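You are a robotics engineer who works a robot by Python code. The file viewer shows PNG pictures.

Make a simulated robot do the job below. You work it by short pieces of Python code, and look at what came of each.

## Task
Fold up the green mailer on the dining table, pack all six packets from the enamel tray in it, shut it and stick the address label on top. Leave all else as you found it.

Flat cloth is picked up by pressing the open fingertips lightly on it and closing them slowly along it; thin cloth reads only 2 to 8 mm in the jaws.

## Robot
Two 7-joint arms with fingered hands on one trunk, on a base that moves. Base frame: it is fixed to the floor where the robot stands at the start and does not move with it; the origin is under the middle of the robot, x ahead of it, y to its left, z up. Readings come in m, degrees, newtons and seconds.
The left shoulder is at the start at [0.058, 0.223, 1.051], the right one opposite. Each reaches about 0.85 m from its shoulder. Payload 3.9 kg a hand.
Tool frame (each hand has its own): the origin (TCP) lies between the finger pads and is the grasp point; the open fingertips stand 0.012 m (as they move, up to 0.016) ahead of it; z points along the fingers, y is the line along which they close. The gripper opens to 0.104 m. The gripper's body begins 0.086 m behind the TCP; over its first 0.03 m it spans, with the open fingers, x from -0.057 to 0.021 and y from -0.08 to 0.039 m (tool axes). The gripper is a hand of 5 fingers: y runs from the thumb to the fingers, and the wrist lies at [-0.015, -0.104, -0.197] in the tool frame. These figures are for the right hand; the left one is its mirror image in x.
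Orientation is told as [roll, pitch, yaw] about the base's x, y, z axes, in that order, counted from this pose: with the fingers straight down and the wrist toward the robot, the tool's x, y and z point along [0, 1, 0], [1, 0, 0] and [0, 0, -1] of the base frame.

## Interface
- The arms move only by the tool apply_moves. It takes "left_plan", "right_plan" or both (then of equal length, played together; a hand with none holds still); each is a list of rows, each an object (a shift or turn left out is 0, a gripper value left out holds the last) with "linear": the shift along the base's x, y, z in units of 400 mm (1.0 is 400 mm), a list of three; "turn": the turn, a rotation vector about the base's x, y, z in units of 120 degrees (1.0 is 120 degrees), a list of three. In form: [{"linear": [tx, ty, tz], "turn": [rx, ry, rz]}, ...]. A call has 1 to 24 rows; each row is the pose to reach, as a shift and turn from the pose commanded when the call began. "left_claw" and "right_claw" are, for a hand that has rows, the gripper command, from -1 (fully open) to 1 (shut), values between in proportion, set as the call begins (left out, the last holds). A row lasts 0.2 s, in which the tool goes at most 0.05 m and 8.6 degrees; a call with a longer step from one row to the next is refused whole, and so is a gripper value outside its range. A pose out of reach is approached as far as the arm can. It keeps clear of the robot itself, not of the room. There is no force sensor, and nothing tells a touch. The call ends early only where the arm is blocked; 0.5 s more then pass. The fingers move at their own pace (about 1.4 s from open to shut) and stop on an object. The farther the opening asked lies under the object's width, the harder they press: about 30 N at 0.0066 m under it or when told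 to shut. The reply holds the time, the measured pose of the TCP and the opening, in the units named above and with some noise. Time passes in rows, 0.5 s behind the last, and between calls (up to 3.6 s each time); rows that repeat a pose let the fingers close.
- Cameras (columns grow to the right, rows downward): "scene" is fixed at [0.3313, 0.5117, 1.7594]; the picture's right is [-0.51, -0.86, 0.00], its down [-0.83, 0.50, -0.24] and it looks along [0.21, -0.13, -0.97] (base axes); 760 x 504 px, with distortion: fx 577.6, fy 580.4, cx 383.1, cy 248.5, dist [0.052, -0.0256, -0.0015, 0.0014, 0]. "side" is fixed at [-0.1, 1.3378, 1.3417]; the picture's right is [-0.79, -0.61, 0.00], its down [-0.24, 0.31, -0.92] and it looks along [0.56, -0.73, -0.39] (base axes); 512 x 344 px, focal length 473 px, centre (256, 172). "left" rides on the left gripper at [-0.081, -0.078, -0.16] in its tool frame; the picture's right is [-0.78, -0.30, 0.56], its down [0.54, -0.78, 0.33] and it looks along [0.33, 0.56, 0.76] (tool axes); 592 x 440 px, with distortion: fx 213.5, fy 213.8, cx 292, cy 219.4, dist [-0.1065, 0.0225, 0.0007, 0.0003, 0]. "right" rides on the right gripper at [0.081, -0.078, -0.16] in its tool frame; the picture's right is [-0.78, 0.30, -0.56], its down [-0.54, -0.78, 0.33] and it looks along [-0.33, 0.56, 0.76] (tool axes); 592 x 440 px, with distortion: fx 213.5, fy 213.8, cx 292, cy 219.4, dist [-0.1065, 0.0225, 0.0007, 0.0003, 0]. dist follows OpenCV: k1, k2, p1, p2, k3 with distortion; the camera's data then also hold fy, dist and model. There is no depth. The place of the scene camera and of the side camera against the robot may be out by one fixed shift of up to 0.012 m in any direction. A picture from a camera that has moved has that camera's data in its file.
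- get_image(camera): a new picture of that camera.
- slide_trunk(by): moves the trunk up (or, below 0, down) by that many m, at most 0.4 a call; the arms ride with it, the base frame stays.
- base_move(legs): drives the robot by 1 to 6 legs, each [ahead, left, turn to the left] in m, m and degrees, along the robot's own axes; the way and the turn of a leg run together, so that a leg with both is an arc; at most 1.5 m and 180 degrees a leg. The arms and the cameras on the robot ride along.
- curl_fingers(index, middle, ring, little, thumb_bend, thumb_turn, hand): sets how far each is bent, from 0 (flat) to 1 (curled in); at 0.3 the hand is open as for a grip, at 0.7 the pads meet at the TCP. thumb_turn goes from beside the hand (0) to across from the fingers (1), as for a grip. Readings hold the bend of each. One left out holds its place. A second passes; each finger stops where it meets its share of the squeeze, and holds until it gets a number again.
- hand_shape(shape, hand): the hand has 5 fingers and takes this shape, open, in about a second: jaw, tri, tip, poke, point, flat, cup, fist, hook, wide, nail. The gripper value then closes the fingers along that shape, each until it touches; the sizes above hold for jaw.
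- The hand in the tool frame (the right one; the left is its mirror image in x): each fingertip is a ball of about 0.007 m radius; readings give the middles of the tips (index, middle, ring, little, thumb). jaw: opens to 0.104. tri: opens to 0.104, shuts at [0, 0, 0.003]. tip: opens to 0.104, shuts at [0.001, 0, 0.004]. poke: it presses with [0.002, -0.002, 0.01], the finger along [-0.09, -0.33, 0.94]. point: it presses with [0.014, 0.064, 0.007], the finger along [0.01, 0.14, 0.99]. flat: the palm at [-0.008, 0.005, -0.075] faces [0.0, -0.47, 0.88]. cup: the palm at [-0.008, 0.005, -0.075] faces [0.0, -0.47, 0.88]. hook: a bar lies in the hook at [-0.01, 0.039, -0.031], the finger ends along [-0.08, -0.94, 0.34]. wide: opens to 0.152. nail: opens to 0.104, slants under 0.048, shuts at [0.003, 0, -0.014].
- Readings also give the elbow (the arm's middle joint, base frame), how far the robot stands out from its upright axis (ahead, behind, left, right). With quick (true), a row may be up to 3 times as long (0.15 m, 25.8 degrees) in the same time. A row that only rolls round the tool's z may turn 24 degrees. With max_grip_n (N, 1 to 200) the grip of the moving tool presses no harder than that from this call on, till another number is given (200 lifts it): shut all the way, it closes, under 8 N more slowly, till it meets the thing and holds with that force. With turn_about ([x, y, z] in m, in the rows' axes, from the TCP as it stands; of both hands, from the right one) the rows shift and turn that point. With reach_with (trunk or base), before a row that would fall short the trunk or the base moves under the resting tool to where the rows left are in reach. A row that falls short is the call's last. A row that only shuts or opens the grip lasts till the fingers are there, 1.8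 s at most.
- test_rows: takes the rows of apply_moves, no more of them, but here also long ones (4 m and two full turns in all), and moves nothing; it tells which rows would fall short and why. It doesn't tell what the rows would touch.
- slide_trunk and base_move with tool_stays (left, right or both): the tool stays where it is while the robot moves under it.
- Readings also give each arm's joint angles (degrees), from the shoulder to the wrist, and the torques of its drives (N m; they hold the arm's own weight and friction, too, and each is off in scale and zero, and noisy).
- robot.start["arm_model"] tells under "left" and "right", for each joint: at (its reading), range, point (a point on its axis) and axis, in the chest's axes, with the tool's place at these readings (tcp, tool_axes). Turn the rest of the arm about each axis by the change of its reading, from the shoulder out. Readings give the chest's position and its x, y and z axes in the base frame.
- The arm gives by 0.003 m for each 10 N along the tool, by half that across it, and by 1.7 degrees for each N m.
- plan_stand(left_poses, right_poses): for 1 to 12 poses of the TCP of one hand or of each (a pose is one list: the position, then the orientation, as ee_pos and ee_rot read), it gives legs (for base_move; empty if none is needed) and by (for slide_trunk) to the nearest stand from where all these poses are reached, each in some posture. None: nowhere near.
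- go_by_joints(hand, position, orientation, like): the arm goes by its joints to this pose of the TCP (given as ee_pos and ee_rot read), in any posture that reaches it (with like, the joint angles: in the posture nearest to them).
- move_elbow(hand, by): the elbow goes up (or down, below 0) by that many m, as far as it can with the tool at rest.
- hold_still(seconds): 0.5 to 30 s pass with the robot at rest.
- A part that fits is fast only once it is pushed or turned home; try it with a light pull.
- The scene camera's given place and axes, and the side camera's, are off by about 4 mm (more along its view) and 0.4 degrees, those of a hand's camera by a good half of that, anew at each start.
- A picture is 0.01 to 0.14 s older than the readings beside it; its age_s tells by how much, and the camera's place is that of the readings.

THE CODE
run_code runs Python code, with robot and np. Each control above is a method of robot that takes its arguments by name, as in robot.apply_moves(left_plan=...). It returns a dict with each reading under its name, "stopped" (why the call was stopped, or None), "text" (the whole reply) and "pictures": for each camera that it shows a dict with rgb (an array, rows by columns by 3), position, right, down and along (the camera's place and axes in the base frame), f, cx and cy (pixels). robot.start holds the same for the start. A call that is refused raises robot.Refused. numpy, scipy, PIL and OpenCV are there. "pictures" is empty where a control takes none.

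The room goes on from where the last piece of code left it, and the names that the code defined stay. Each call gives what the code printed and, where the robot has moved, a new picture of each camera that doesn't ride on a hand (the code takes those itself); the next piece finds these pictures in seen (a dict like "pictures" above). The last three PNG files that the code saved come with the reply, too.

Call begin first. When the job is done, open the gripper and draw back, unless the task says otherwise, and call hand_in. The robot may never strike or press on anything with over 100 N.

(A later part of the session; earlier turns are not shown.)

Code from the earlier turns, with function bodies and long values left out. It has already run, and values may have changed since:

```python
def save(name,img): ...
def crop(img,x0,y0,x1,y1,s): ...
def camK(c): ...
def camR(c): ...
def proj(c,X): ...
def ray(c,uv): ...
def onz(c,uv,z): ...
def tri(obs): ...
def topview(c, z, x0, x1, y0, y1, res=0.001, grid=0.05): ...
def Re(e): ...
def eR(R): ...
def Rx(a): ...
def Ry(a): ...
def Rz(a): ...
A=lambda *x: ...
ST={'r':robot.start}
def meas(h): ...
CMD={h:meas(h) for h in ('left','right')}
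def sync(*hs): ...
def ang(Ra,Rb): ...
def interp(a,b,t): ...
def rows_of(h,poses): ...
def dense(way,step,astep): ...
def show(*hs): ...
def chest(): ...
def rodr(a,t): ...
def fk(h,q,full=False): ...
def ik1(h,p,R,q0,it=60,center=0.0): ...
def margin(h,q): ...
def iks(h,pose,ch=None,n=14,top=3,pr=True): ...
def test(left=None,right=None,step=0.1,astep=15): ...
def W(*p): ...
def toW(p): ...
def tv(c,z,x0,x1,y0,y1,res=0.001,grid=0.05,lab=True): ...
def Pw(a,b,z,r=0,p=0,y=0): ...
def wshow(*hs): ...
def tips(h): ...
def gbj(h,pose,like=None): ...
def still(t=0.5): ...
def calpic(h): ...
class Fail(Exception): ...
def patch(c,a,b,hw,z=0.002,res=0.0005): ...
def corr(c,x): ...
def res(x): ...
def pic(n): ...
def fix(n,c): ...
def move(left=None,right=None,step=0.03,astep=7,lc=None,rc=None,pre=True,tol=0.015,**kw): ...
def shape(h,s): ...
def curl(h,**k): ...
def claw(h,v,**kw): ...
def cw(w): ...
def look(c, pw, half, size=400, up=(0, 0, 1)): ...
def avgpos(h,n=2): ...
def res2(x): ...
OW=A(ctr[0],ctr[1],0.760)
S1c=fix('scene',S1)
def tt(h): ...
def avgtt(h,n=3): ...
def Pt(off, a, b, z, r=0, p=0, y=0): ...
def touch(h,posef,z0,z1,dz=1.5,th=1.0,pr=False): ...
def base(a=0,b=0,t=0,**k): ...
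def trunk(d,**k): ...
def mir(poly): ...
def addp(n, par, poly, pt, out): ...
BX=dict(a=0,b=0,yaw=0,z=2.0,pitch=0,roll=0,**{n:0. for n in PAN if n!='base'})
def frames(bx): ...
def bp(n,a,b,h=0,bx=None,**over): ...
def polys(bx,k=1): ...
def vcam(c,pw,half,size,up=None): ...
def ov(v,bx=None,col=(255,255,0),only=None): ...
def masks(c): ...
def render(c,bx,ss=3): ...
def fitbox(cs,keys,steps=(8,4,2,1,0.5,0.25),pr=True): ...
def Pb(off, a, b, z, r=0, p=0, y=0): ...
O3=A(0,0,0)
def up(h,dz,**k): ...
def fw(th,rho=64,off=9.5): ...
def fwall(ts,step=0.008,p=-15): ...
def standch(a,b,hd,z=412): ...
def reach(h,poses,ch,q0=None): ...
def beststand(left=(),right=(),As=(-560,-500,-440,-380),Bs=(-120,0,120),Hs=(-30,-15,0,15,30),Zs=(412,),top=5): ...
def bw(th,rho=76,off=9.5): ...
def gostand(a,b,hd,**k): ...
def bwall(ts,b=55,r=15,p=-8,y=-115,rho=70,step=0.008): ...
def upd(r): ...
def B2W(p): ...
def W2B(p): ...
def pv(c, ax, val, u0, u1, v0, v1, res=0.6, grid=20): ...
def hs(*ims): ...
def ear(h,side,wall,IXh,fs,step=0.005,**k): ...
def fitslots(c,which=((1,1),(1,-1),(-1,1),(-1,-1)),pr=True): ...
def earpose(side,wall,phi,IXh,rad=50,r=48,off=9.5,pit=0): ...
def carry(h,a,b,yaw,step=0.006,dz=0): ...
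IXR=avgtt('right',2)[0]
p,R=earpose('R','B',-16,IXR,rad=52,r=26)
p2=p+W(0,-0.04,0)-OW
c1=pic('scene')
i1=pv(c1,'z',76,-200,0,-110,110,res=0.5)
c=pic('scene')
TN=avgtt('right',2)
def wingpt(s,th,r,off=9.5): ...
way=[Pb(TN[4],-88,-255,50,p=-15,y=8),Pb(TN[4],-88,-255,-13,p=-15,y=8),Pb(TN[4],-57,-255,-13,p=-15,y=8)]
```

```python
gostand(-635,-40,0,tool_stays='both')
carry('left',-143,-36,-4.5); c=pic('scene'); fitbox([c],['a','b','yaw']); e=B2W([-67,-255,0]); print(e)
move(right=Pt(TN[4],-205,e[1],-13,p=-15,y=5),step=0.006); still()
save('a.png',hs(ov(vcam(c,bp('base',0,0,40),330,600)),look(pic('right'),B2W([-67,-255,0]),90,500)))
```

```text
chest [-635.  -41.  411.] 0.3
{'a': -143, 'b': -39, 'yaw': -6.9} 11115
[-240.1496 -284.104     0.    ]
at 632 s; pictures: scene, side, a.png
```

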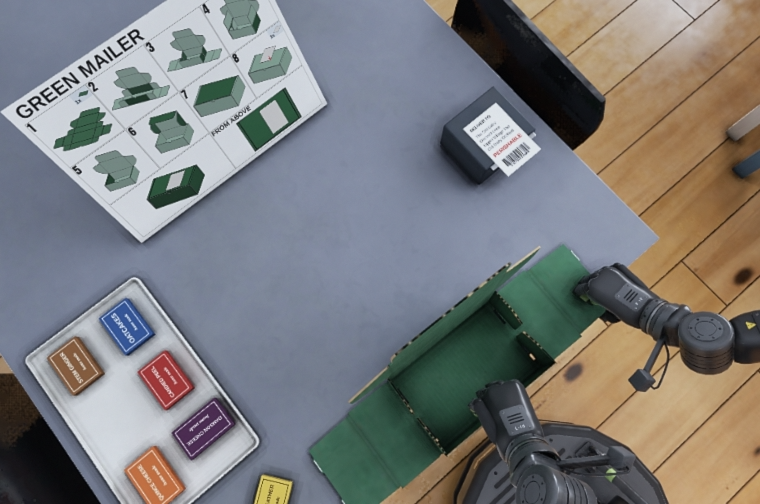

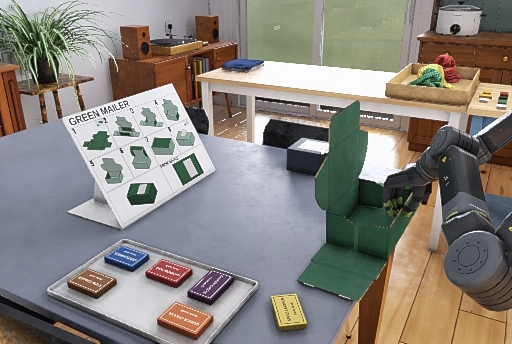

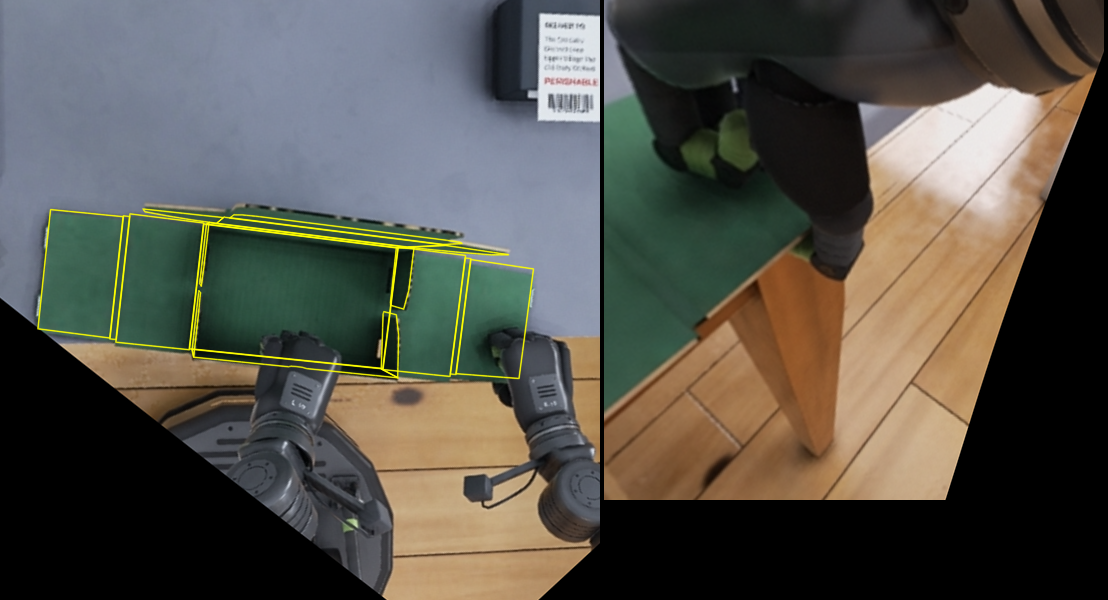

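```python
p,R=CMD['right']; move(right=(p+W(-0.008,0,0)-OW,R),pre=False); still()
c=pic('scene'); fitbox([c],['a','b','yaw']); print(W2B(tips('right')[4]))
move(right=Pb(TN[4],-55,-258,-10,p=-15,y=8),step=0.005)
move(right=[Pb(TN[4],-54,*wingpt(-1,t,146),p=-15,y=8) for t in (5,15,25,35,45,55)],step=0.008); still()
BX.update(oR=45,sR=5,iR=5)
cs=[pic('scene'),pic('side'),pic('right'),pic('left')]; fitbox(cs[:2],['a','b','yaw','oR','iR'])
save('a.png',hs(ov(vcam(cs[0],bp('base',0,0,40),330,500)),pv(cs[2],'a',-69,-300,-60,-20,220,res=0.5),look(cs[3],B2W([0,-150,60]),160,500)))
```

```text
{'a': -142, 'b': -35, 'yaw': -3.3} 11315
[ -57.1672 -251.9377  -12.4102]
{'a': -139, 'b': -29.5, 'yaw': -2.1, 'oR': 46.5, 'iR': -5.2} 21788
at 640 s; pictures: scene, side, a.png
```

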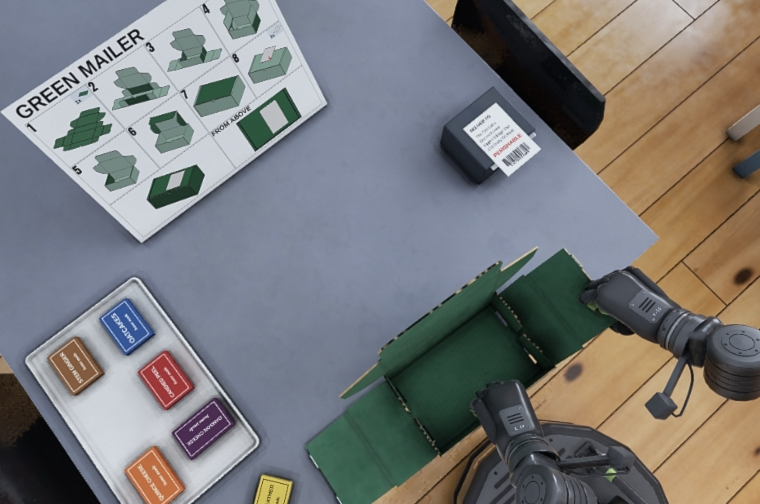

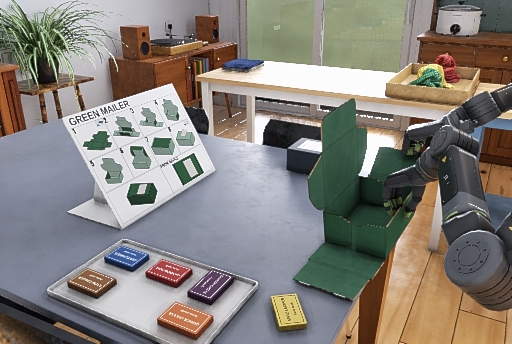

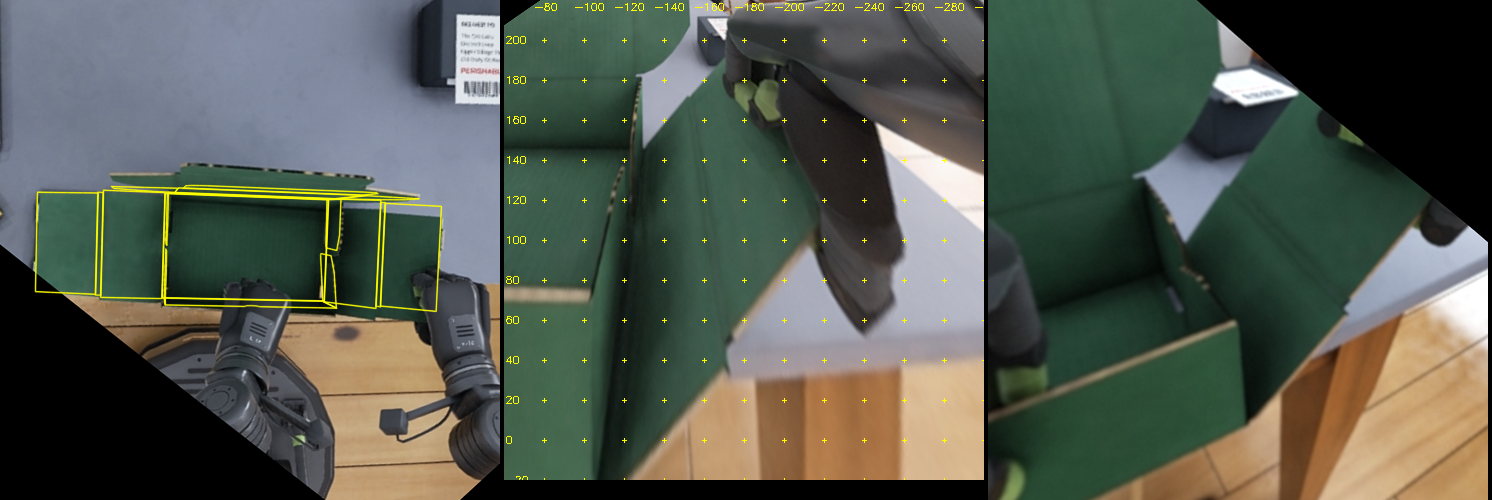

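```python
move(right=[Pb(TN[4],-54,*wingpt(-1,t,148),p=-15,y=8) for t in (62,70,76)],step=0.006); still(2)
BX.update(oR=66,sR=5,iR=5,B=85); cs=[pic('scene'),pic('side'),pic('left')]; fitbox(cs[:2],['a','b','yaw','oR','iR','B'])
i1=look(cs[2],B2W([0,-130,70]),150,450)
move(right=[Pb(TN[4],-54,*wingpt(-1,t,148),p=-15,y=8) for t in (60,45,30)],step=0.01)
b_,z_=wingpt(-1,28,148); move(right=[Pb(TN[4],-90,b_,z_,p=-15,y=8),Pb(TN[4],-110,b_-40,z_+20,p=-15,y=8)],step=0.01); still()
BX.update(oR=35,sR=0,iR=0); cs=[pic('scene'),pic('side'),pic('left')]; fitbox(cs[:2],['a','b','yaw','oR','iR','B'])
save('a.png',hs(i1,ov(vcam(cs[2],B2W([0,-150,60]),160,450)),ov(vcam(cs[0],bp('base',0,0,40),300,450))))
```

```text
{'a': -144.0, 'b': -29.0, 'yaw': -2.5, 'oR': 66, 'iR': 0.2, 'B': 85.5} 17080
{'a': -147.2, 'b': -34.8, 'yaw': -9.2, 'oR': 33.2, 'iR': 5.5, 'B': 84.0} 17579
at 650 s; pictures: scene, side, a.png
```

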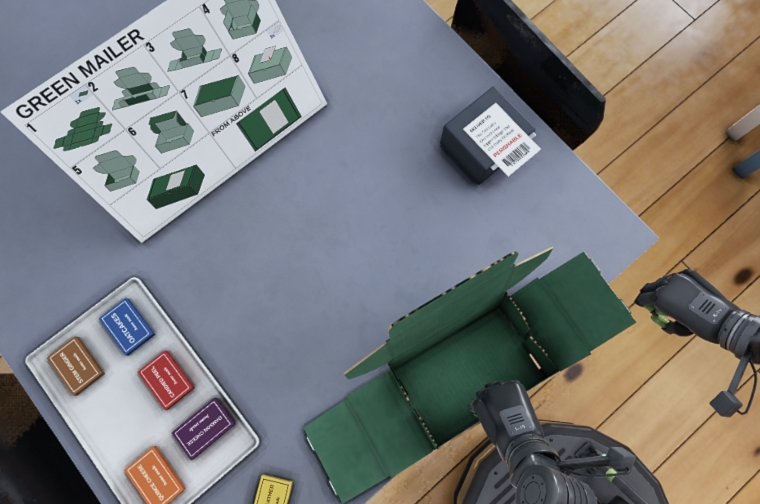

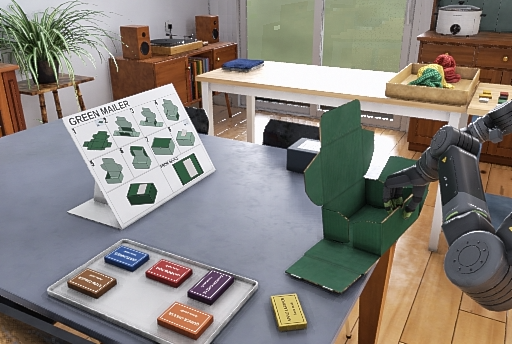

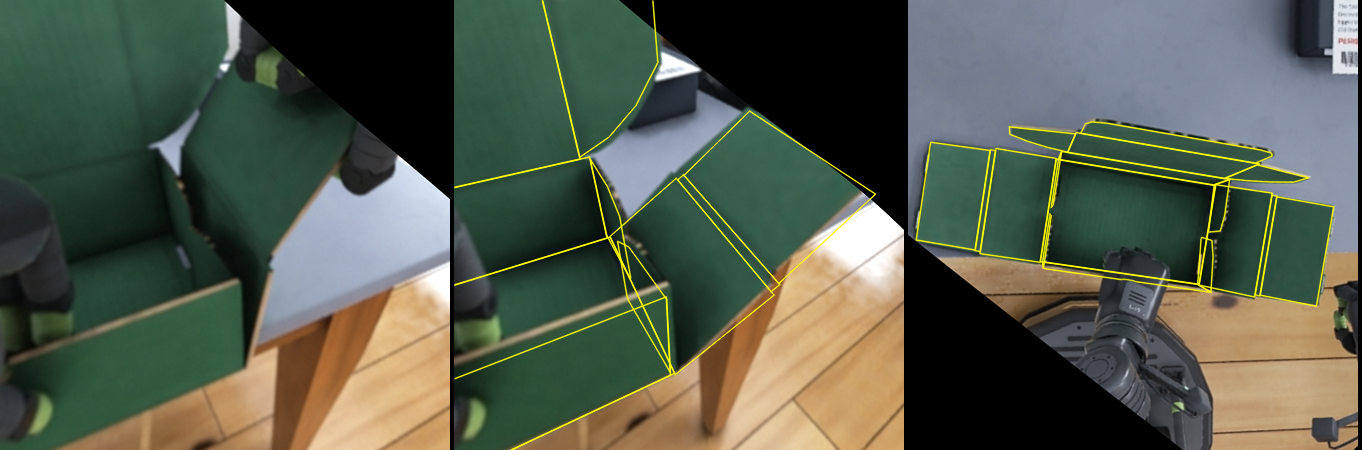

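```python
move(right=Pw(-260,-370,130,y=15))
carry('left',-138,-38,3); c=pic('scene'); fitbox([c,pic('side')],['a','b','yaw','B','oR'])
claw('left',cw(40)); still(); up('left',70,step=0.015); move(left=Pw(-200,230,140,y=-10)); still()
cs=[pic('scene'),pic('side')]; fitbox(cs,['a','b','yaw','B','oR','F'])
save('a.png',hs(pv(cs[0],'z',78,-200,200,-110,110,res=0.5),pv(cs[1],'b',110,-110,110,-20,200,res=0.5)))
```

```text
{'a': -138.8, 'b': -40.0, 'yaw': 1.8, 'B': 83.5, 'oR': 34.8} 17133
{'a': -139.2, 'b': -39.0, 'yaw': 1.8, 'B': 86.5, 'oR': 33.8, 'F': 107} 17291
at 661 s; pictures: scene, side, a.png
```

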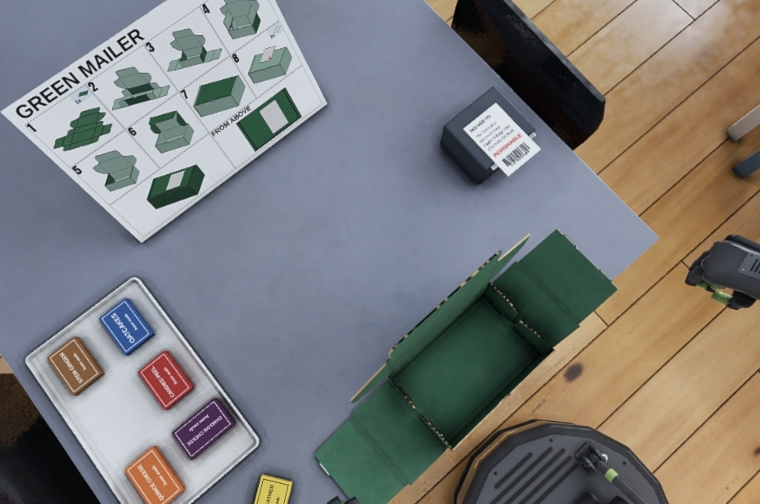

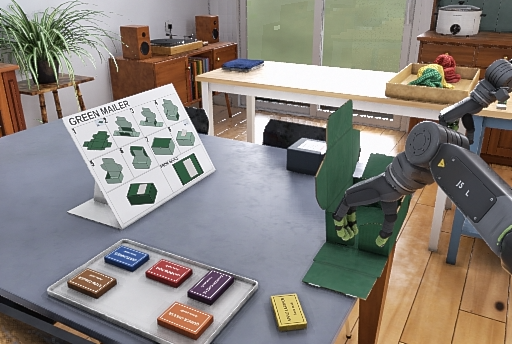

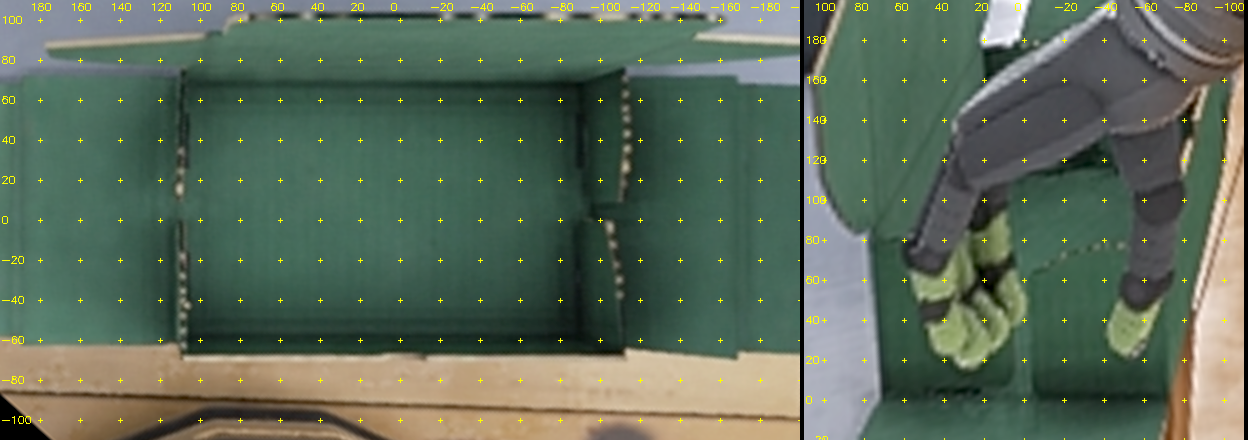

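```python
BX.update(F=92)
g=bp('F',-133,5)
shape('right','jaw'); claw('right',cw(40))
move(right=[Pw(-250,-250,165,y=15),Pt(O3,g[0],g[1],140,y=BX['yaw']+14)])
move(right=Pt(O3,*g,y=BX['yaw']+14),step=0.015); claw('right',1,max_grip_n=25); still(); up('right',-1.5,pre=False)
shape('left','nail'); claw('left',cw(40)); curl('left',index=1.0,middle=1.0,ring=1.0,little=1.0); TL=avgtt('left',2)[4]; print(TL)
c=pic('scene'); fitbox([c,pic('side')],['a','b','yaw']); e=B2W([-67,250,0]); print(e)
move(left=Pb(TL,-90,250,50,p=-15,y=-8)); move(left=Pb(TL,-90,250,-13,p=-15,y=-8),step=0.012)
move(left=Pt(TL,max(-204,e[0]+2) if e[0]>-216 else e[0]+12,e[1],-13,p=-15,y=-8+BX['yaw']),step=0.006); still(); print(np.round(tips('left')))
save('a.png',hs(ov(vcam(c,bp('base',0,0,40),330,500)),look(pic('left'),e,90,500)))
```

```text
[ -0.7 -28.8 -14.9]
{'a': -140.8, 'b': -41.0, 'yaw': -0.9} 17160
[-203.8149  210.0215    0.    ]
[[-190.  204.   35.]
 [-190.  220.   35.]
 [-192.  235.   39.]
 [-190.  246.   44.]
 [-202.  211.  -12.]]
at 684 s; pictures: scene, side, a.png
```

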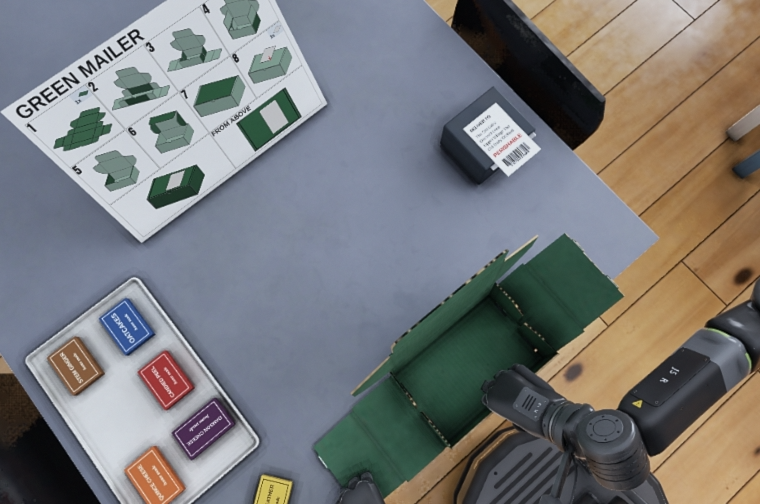

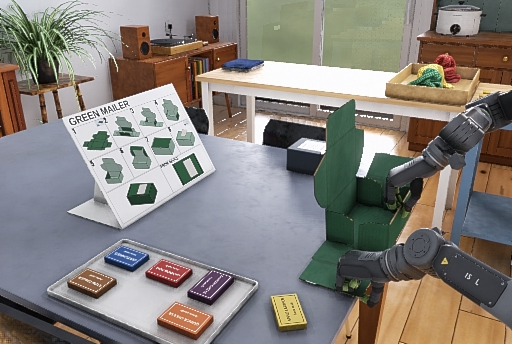

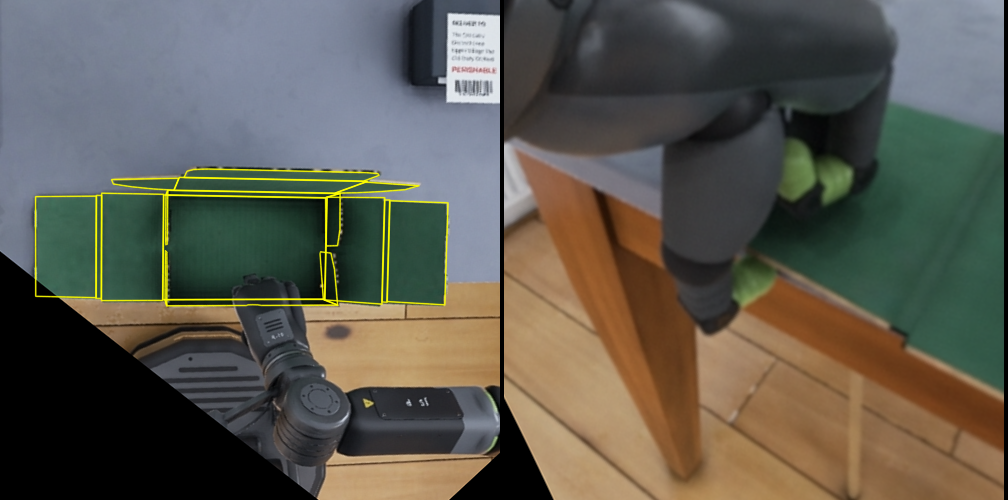

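```python
carry('right',BX['a'],BX['b'],BX['yaw']+3.2,step=0.003); c=pic('scene'); fitbox([c,pic('side')],['a','b','yaw']); t=W2B(tips('left')[4]); print(t)
assert t[0]>-62
move(left=[Pb(TL,t[0],252,0,p=-15,y=-8)]+[Pb(TL,-54,*wingpt(1,t_,146),p=-15,y=-8) for t_ in (10,20,30,40,50,60,70,76)],step=0.007); still(2)
BX.update(oL=66); cs=[pic('scene'),pic('side'),pic('right')]; fitbox(cs[:2],['a','b','yaw','oL','iL','B'])
i1=look(cs[2],B2W([0,130,70]),150,450)
move(left=[Pb(TL,-54,*wingpt(1,t,148),p=-15,y=-8) for t in (60,45,30,20)],step=0.01)
b_,z_=wingpt(1,20,148); move(left=[Pb(TL,-90,b_,z_,p=-15,y=-8),Pb(TL,-110,b_+40,z_+40,p=-15,y=-8)],step=0.01); still()
BX.update(oL=35,iL=0); cs=[pic('scene'),pic('side'),pic('right')]; fitbox(cs[:2],['a','b','yaw','oL','iL','B'])
save('a.png',hs(i1,ov(vcam(cs[2],B2W([0,150,60]),160,450)),ov(vcam(cs[0],bp('base',0,0,40),300,450))))
```

```text
{'a': -141.5, 'b': -42.2, 'yaw': 1.7} 17157
[-52.9952 254.7367 -11.7419]
{'a': -140.5, 'b': -40.8, 'yaw': 2.3, 'oL': 73.5, 'iL': 6.5, 'B': 86.5} 17162
{'a': -141.0, 'b': -40.8, 'yaw': 2.5, 'oL': 35, 'iL': -9.8, 'B': 86.5} 17113
at 701 s; pictures: scene, side, a.png
```

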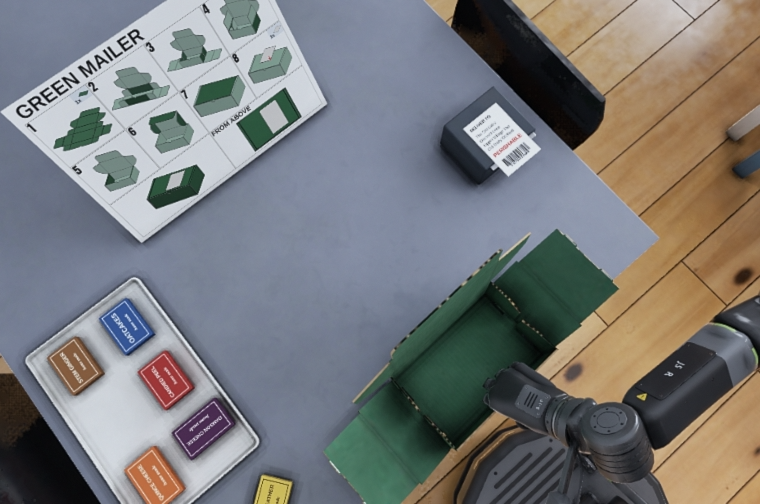

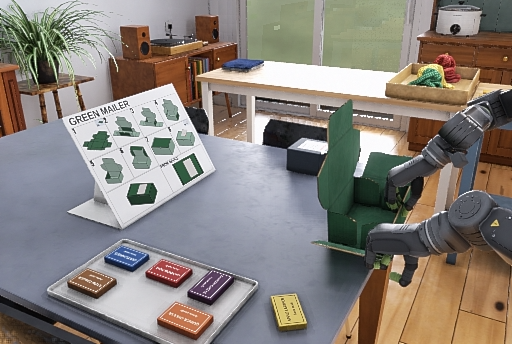

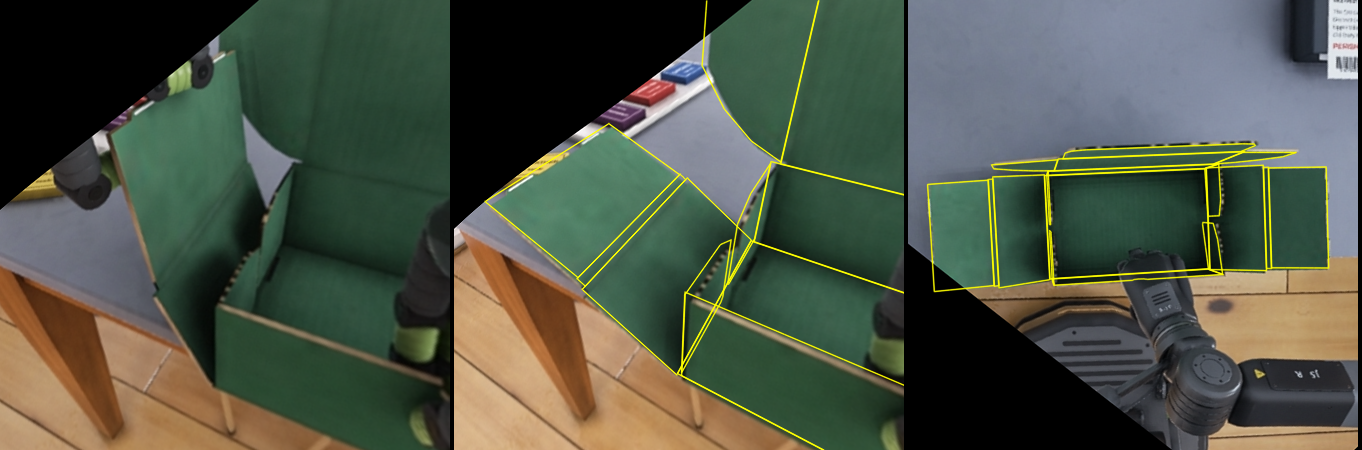

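```python
move(left=Pw(-200,330,150,y=-30)); shape('left','jaw'); claw('left',cw(40))
up('right',2.5,pre=False); carry('right',-92,-15,0.5)
claw('right',cw(40)); still(); up('right',75,step=0.015); move(right=[Pw(-200,-200,190,y=30),Pw(-170,-360,170,y=50)])
gostand(-530,-15,0,tool_stays='both')
cs=[pic('scene'),pic('side')]; fitbox(cs,['a','b','yaw','B','oR','oL','iL','iR'])
save('a.png',hs(pv(cs[0],'z',78,-300,300,-110,110,res=0.5)))
claw('right',cw(70)); JR=avgtt('right',2); print(np.round(JR))
```

```text
chest [-527.  -15.  411.] 0.2
{'a': -91.5, 'b': -11.5, 'yaw': 5.6, 'B': 86.5, 'oR': 40.8, 'oL': 35, 'iL': -8.0, 'iR': -1.8} 17022
[[  5.  42.   4.]
 [-10.  41.   4.]
 [-28.  42.   1.]
 [-43.  44. -13.]
 [  0. -43.   3.]]
at 722 s; pictures: scene, side, a.png
```

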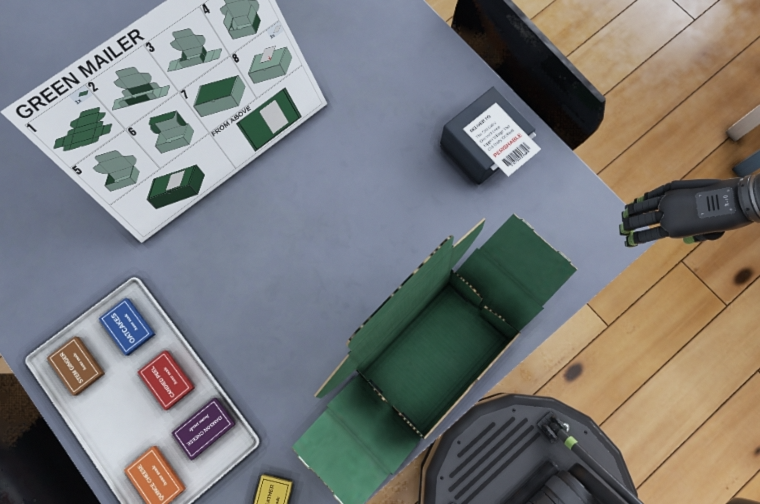

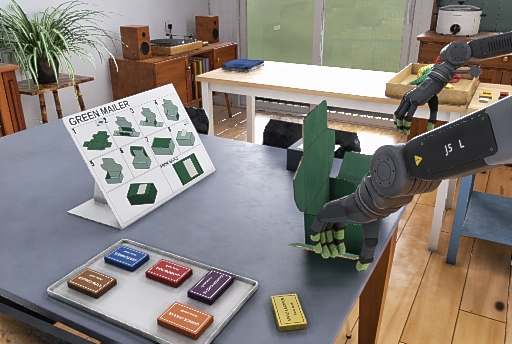

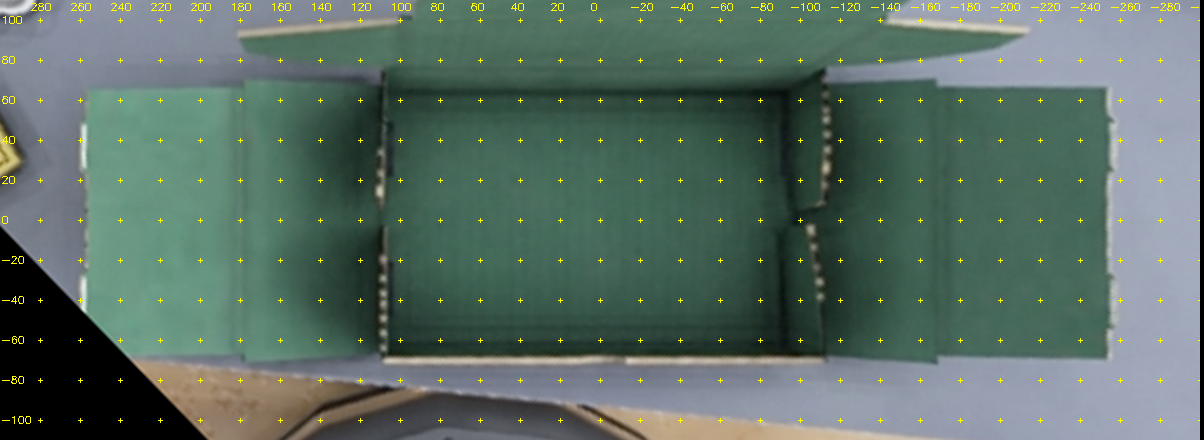

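```python
print([np.round(toW(onz(S1c,uv,z))*1000) for uv in [(603,103),(570,146)] for z in (0.8,0.9)])
def rollpt(s,chi,rho=62,off=9.5):
    t=np.radians(chi); hb=113-7*np.sin(min(t,np.pi)/2); hz=83+7*np.cos(min(t,np.pi)/2)
    return s*(hb-rho*np.sin(t)+off*np.cos(t)), hz+rho*np.cos(t)+off*np.sin(t)
MR=JR[1]
wayA=[Pb(MR,0,*wingpt(-1,t,148),p=-33,y=90) for t in (22,35,50,65,80,88)]
wayB=[Pb(MR,0,*rollpt(-1,ch),p=pp,y=90) for ch,pp in ((15,-32),(30,-30),(45,-27),(60,-23),(75,-19),(90,-15))]
print(np.round(reach('right',wayA+wayB,chest())),np.round(reach('left',[Pb(O3,-12,45,z,y=-90) for z in (130,10)],chest())))
move(left=[Pb(O3,-20,200,165,y=-60),Pb(O3,-12,45,135,y=-90)]); move(left=Pb(O3,-12,45,30,y=-90),step=0.02); move(left=Pb(O3,-12,45,5,y=-90),step=0.006,tol=0.03)
move(right=[Pb(MR,-20,-300,130,p=-20,y=80),Pb(MR,0,-285,60,p=-33,y=90)],step=0.02); move(right=wayA,step=0.007); still(); wshow()
BX.update(oR=88,iR=3,sR=3,eFR=92)
cs=[pic('scene'),pic('right'),pic('left')]
save('a.png',hs(pv(cs[0],'z',78,-200,100,-110,110,res=0.5),ov(vcam(cs[1],B2W([0,-110,80]),130,440)),ov(vcam(cs[2],B2W([0,-110,80]),130,440))))
```

```text
[array([  50., -536.,   40.]), array([  36., -470.,  140.]), array([  28., -434.,   40.]), array([  17., -378.,  140.])]
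[23. 26. 29. 33. 37. 39. 41. 44. 46. 49. 48. 48.] [35. 45.]
left [-106.8   28.6   14. ] [  0.   -0.5 -84.3] err [ 1.  -3.5  9. ] 0.5 w 0.0387 q [ 38  30 -53 100  68 -68 -37] el [-307  361  180]
right [ -85.7 -176.2  128.2] [ -0.  -33.1  95.6] err [ 0.2 -0.1 -1.5] 0.1 w 0.0691 q [ 53  55 -63  87 140 -66 -90] el [-321 -497  284]
at 740 s; pictures: scene, side, a.png
```

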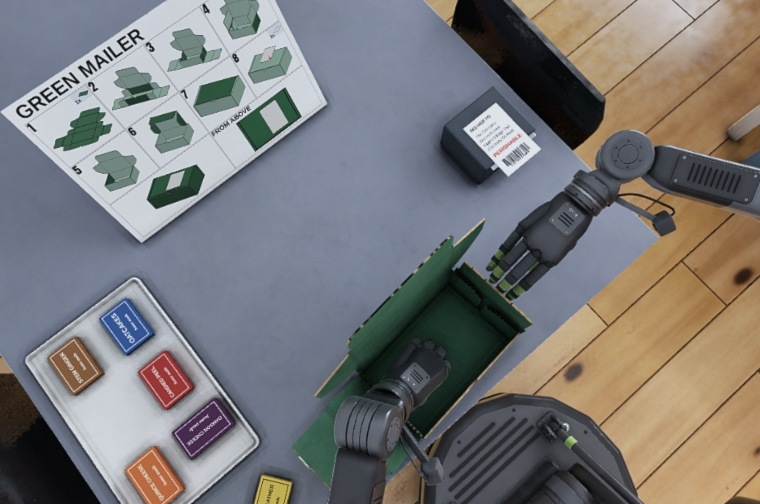

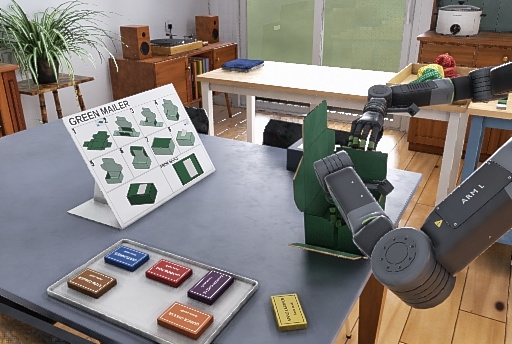

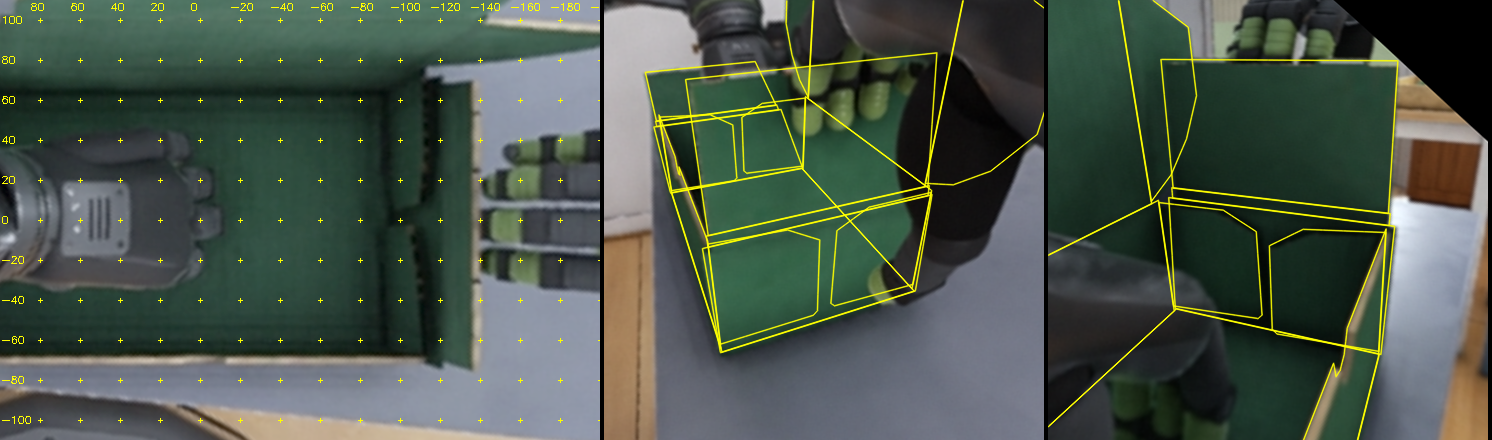

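```python
move(right=wayB,step=0.006); still(); wshow('right'); print(np.round(W2B(tips('right'))))
BX.update(oR=90,iR=45,sR=45)
cs=[pic('scene'),pic('right'),pic('left')]
save('a.png',hs(pv(cs[1],'a',-69,-170,10,-10,150,res=0.35,grid=10),ov(vcam(cs[1],B2W([0,-90,70]),110,450)),ov(vcam(cs[2],B2W([0,-90,70]),110,450))))
```

```text
right [-92.6 -99.1  89.7] [  0.1 -15.1  95.8] err [ 0.8 -0.1 -0.6] 0.3 w 0.0704 q [ 64  46 -79  96 116 -52 -66] el [-271 -459  298]
[[ -15.  -45.   97.]
 [   1.  -44.   96.]
 [  18.  -47.  100.]
 [  33.  -47.  114.]
 [ -10. -128.   76.]]
at 744 s; pictures: scene, side, a.png
```

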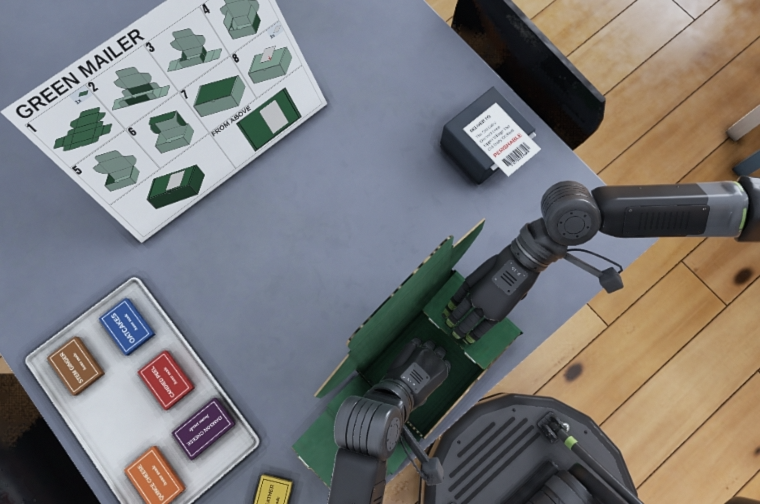

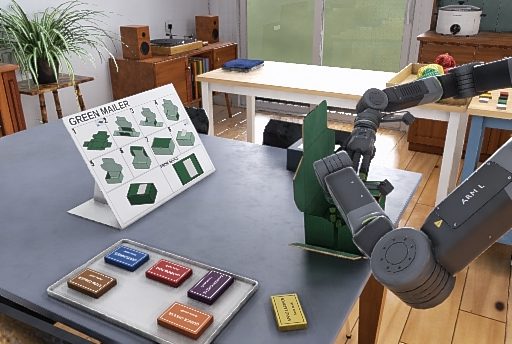

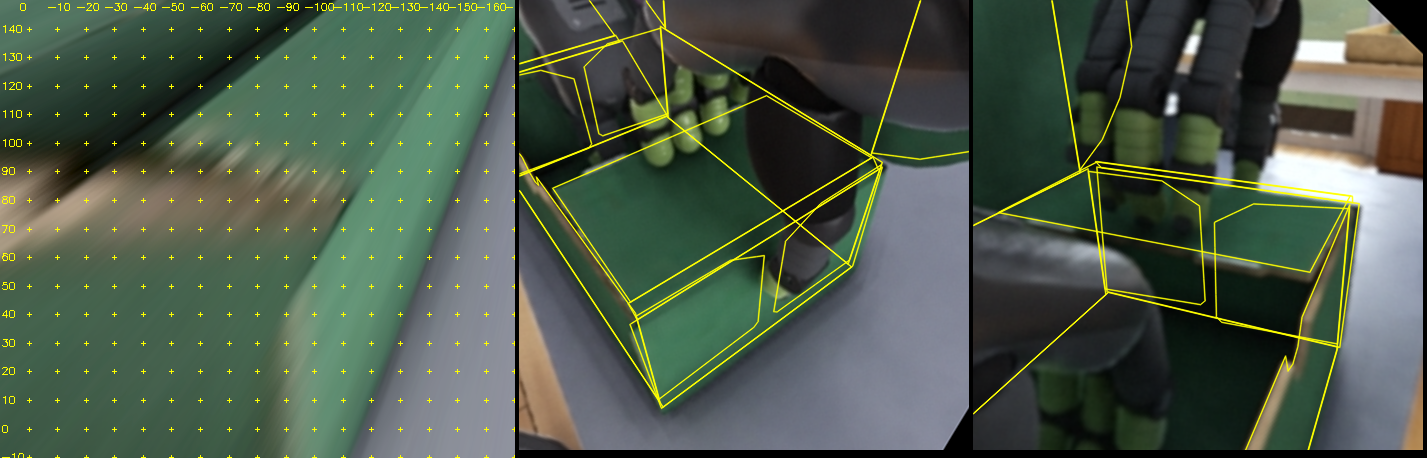

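```python
save('a.png',hs(pv(cs[1],'z',84,-125,-5,-95,-35,res=0.2,grid=10),pv(cs[2],'z',84,-125,-5,-95,-35,res=0.2,grid=10)))
save('b.png',hs(pv(cs[0],'z',84,-135,15,-95,95,res=0.35,grid=10),look(cs[2],B2W([-66,-70,82]),45,540)))
```

```text
at 744 s; pictures: a.png, b.png
```

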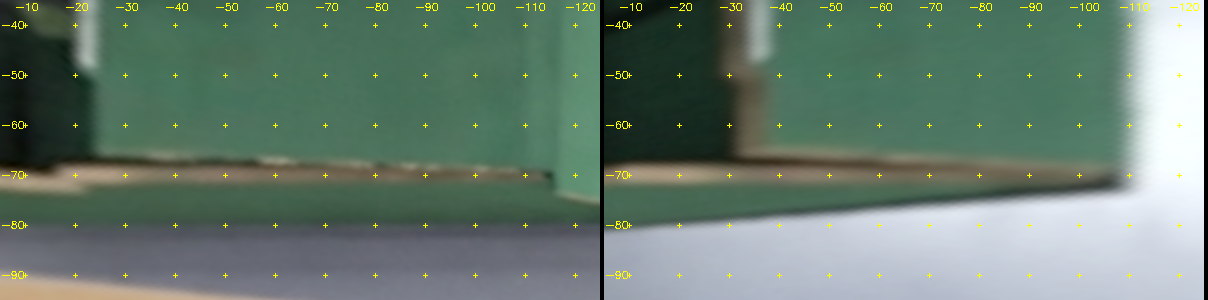

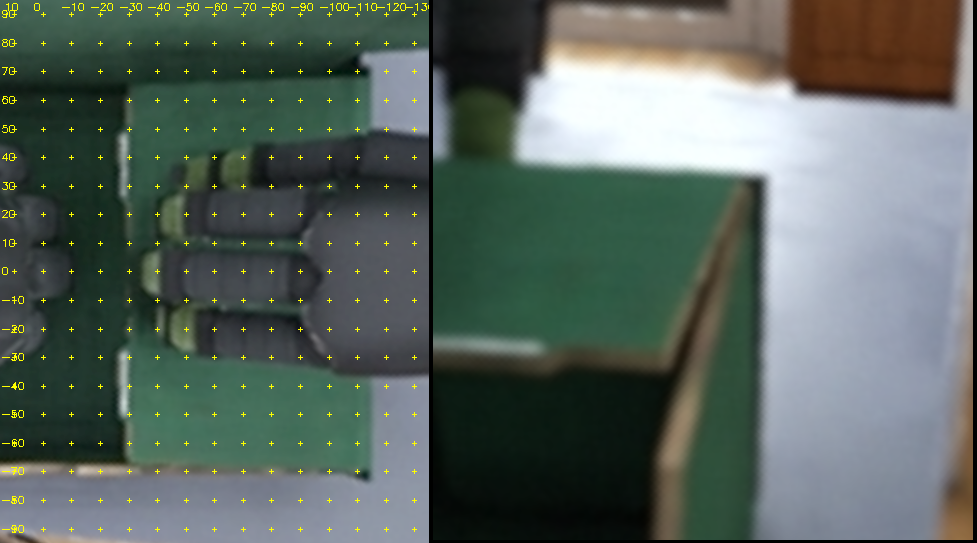

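```python
def rollstep(h,s,psi,rho=60,tb=122.5,**kw):
    fb,fz=rollpt(1,90+psi,rho); p=np.interp(psi,[0,15,30,45,60,75,90],[-15,-9,-2,3,4,3,0])
    d=(tb-fb)/np.cos(np.radians(p)); w=d-15
    mb=(tb+fb)/2; mz=fz+(tb-fb)/2*np.tan(np.radians(p))
    pose=Pb(A(0,0,3.5),-10,s*mb,mz,p=p,y=-s*90)
    move(**{h:pose,('lc' if h=='left' else 'rc'):cw(w)},step=0.004,astep=3,**kw)
    t=W2B(tips(h)); print(psi,'want',round(fb),round(fz),round(w),'got',np.round(t[1,1:]),np.round(t[4,1:]),ST['r'][h+'_width'],'err',np.round((meas(h)[0]-CMD[h][0])*1000))
for psi in (0,10,20,30,40,50): rollstep('right',-1,psi)
still()
BX.update(iR=70,sR=70)
cs=[pic('scene'),pic('right'),pic('left')]
save('a.png',hs(pv(cs[0],'z',84,-135,15,-95,95,res=0.42,grid=10),look(cs[1],B2W([0,-90,70]),110,450),ov(vcam(cs[2],B2W([0,-90,60]),100,450),only=['iR','oR','sR'])))
```

```text
0 want 48 97 62 got [-60.  94.] [-119.   78.] 0.0475 err [ 2. -4. -2.]
10 want 47 86 62 got [-54.  88.] [-118.   75.] 0.0521 err [2. 0. 2.]
20 want 48 75 60 got [-46.  77.] [-122.   68.] 0.0606 err [1. 2. 1.]
30 want 50 65 57 got [-49.  65.] [-122.   62.] 0.0571 err [ 1.  1. -0.]
40 want 55 55 53 got [-55.  55.] [-119.   57.] 0.0463 err [1. 1. 0.]
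50 want 61 46 47 got [-56.  44.] [-121.   49.] 0.0463 err [ 1.  2. -0.]
at 751 s; pictures: scene, side, a.png
```

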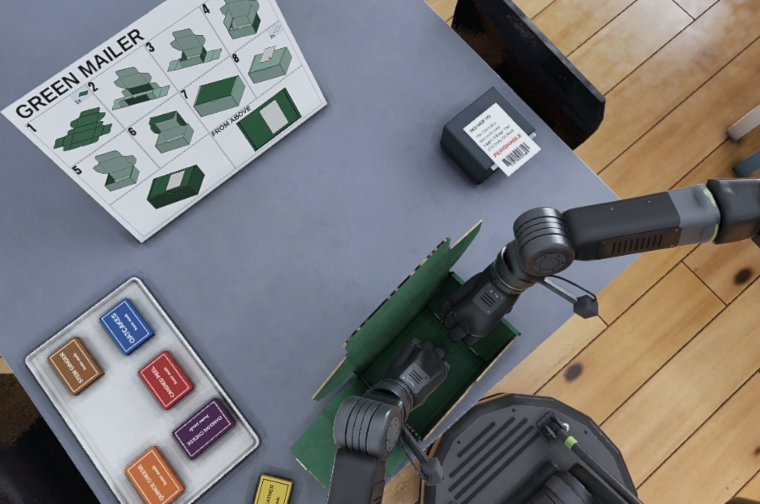

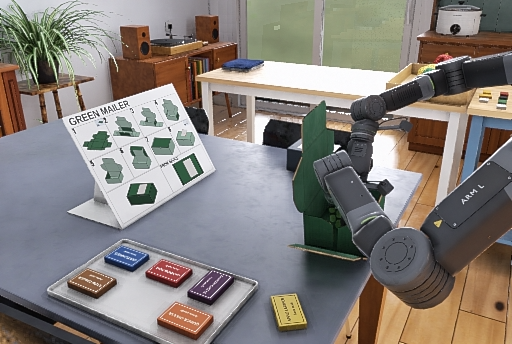

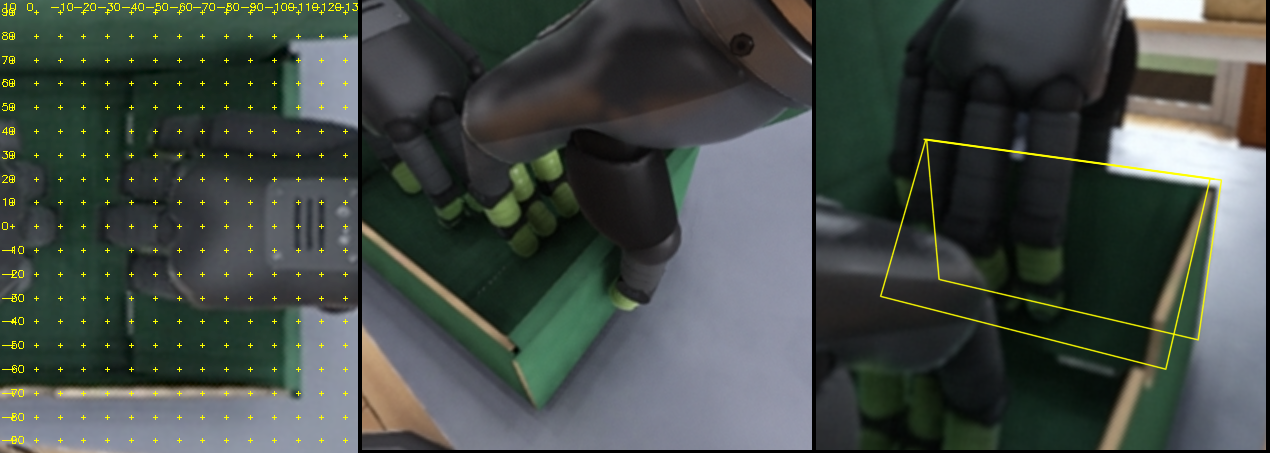

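```python
for psi,rho in ((60,58),(70,56),(80,54)): rollstep('right',-1,psi,rho)
still(); print(ST['r']['right_width'],np.round(W2B(tips('right'))))
i1=look(pic('left'),B2W([0,-100,40]),100,450)
move(right=Pb(A(0,0,3.5),-10,-109.5,31,p=0,y=90),rc=1,step=0.003,max_grip_n=25); still(1); print(ST['r']['right_width'],np.round(W2B(tips('right')))); wshow('right')
cs=[pic('scene'),pic('right'),pic('left')]
save('a.png',hs(i1,look(cs[2],B2W([0,-100,40]),100,450),pv(cs[0],'z',3,-135,15,-95,95,res=0.42,grid=10)))
```

```text
60 want 69 39 39 got [-66.  38.] [-119.   45.] 0.0406 err [1. 1. 0.]
70 want 78 35 30 got [-82.  34.] [-119.   38.] 0.0292 err [ 3. -2. -1.]
80 want 87 32 20 got [-95.  34.] [-117.   36.] 0.0181 err [ 4. -3.  1.]
0.0202 [[ -14.  -86.   33.]
 [   2.  -86.   33.]
 [  21.  -87.   37.]
 [  35.  -86.   48.]
 [  -8. -118.   35.]]
0.0115 [[ -13.  -99.   31.]
 [   3.  -98.   32.]
 [  19.  -97.   36.]
 [  35.  -97.   47.]
 [  -8. -116.   34.]]
right [ -89.2 -121.4   34.4] [-0.1  0.  95.8] err [ 1.6  0.1 -0.1] 0.3 w 0.0115 q [ 67  43 -86  95 101 -53 -56] el [-254 -448  302]
at 756 s; pictures: scene, side, a.png
```

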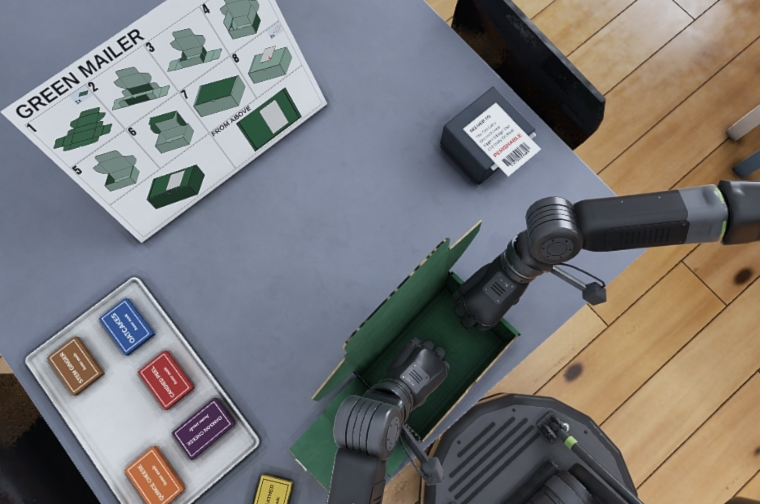

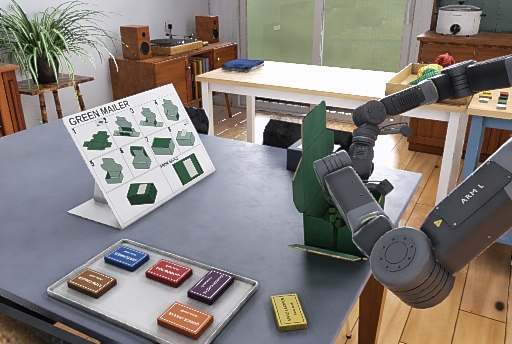

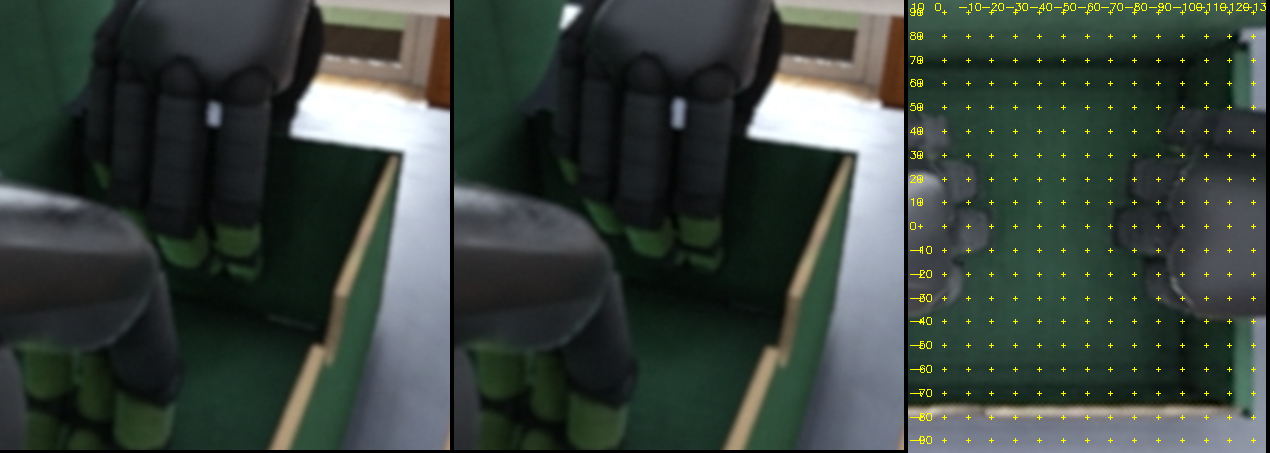

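```python
claw('right',cw(45)); still(2)
def bright(im,g=0.55): return (255*(im/255.)**g).astype(np.uint8)
i1=bright(look(pic('left'),B2W([0,-100,40]),100,450))
up('right',85,step=0.012); move(right=Pb(O3,-30,-250,130,y=70,p=-10)); still()
cs=[pic('scene'),pic('right'),pic('left')]
save('a.png',hs(i1,bright(look(cs[2],B2W([0,-100,40]),100,450)),bright(pv(cs[0],'z',3,-135,15,-95,95,res=0.42,grid=10),0.7)))
```

```text
at 764 s; pictures: scene, side, a.png
```

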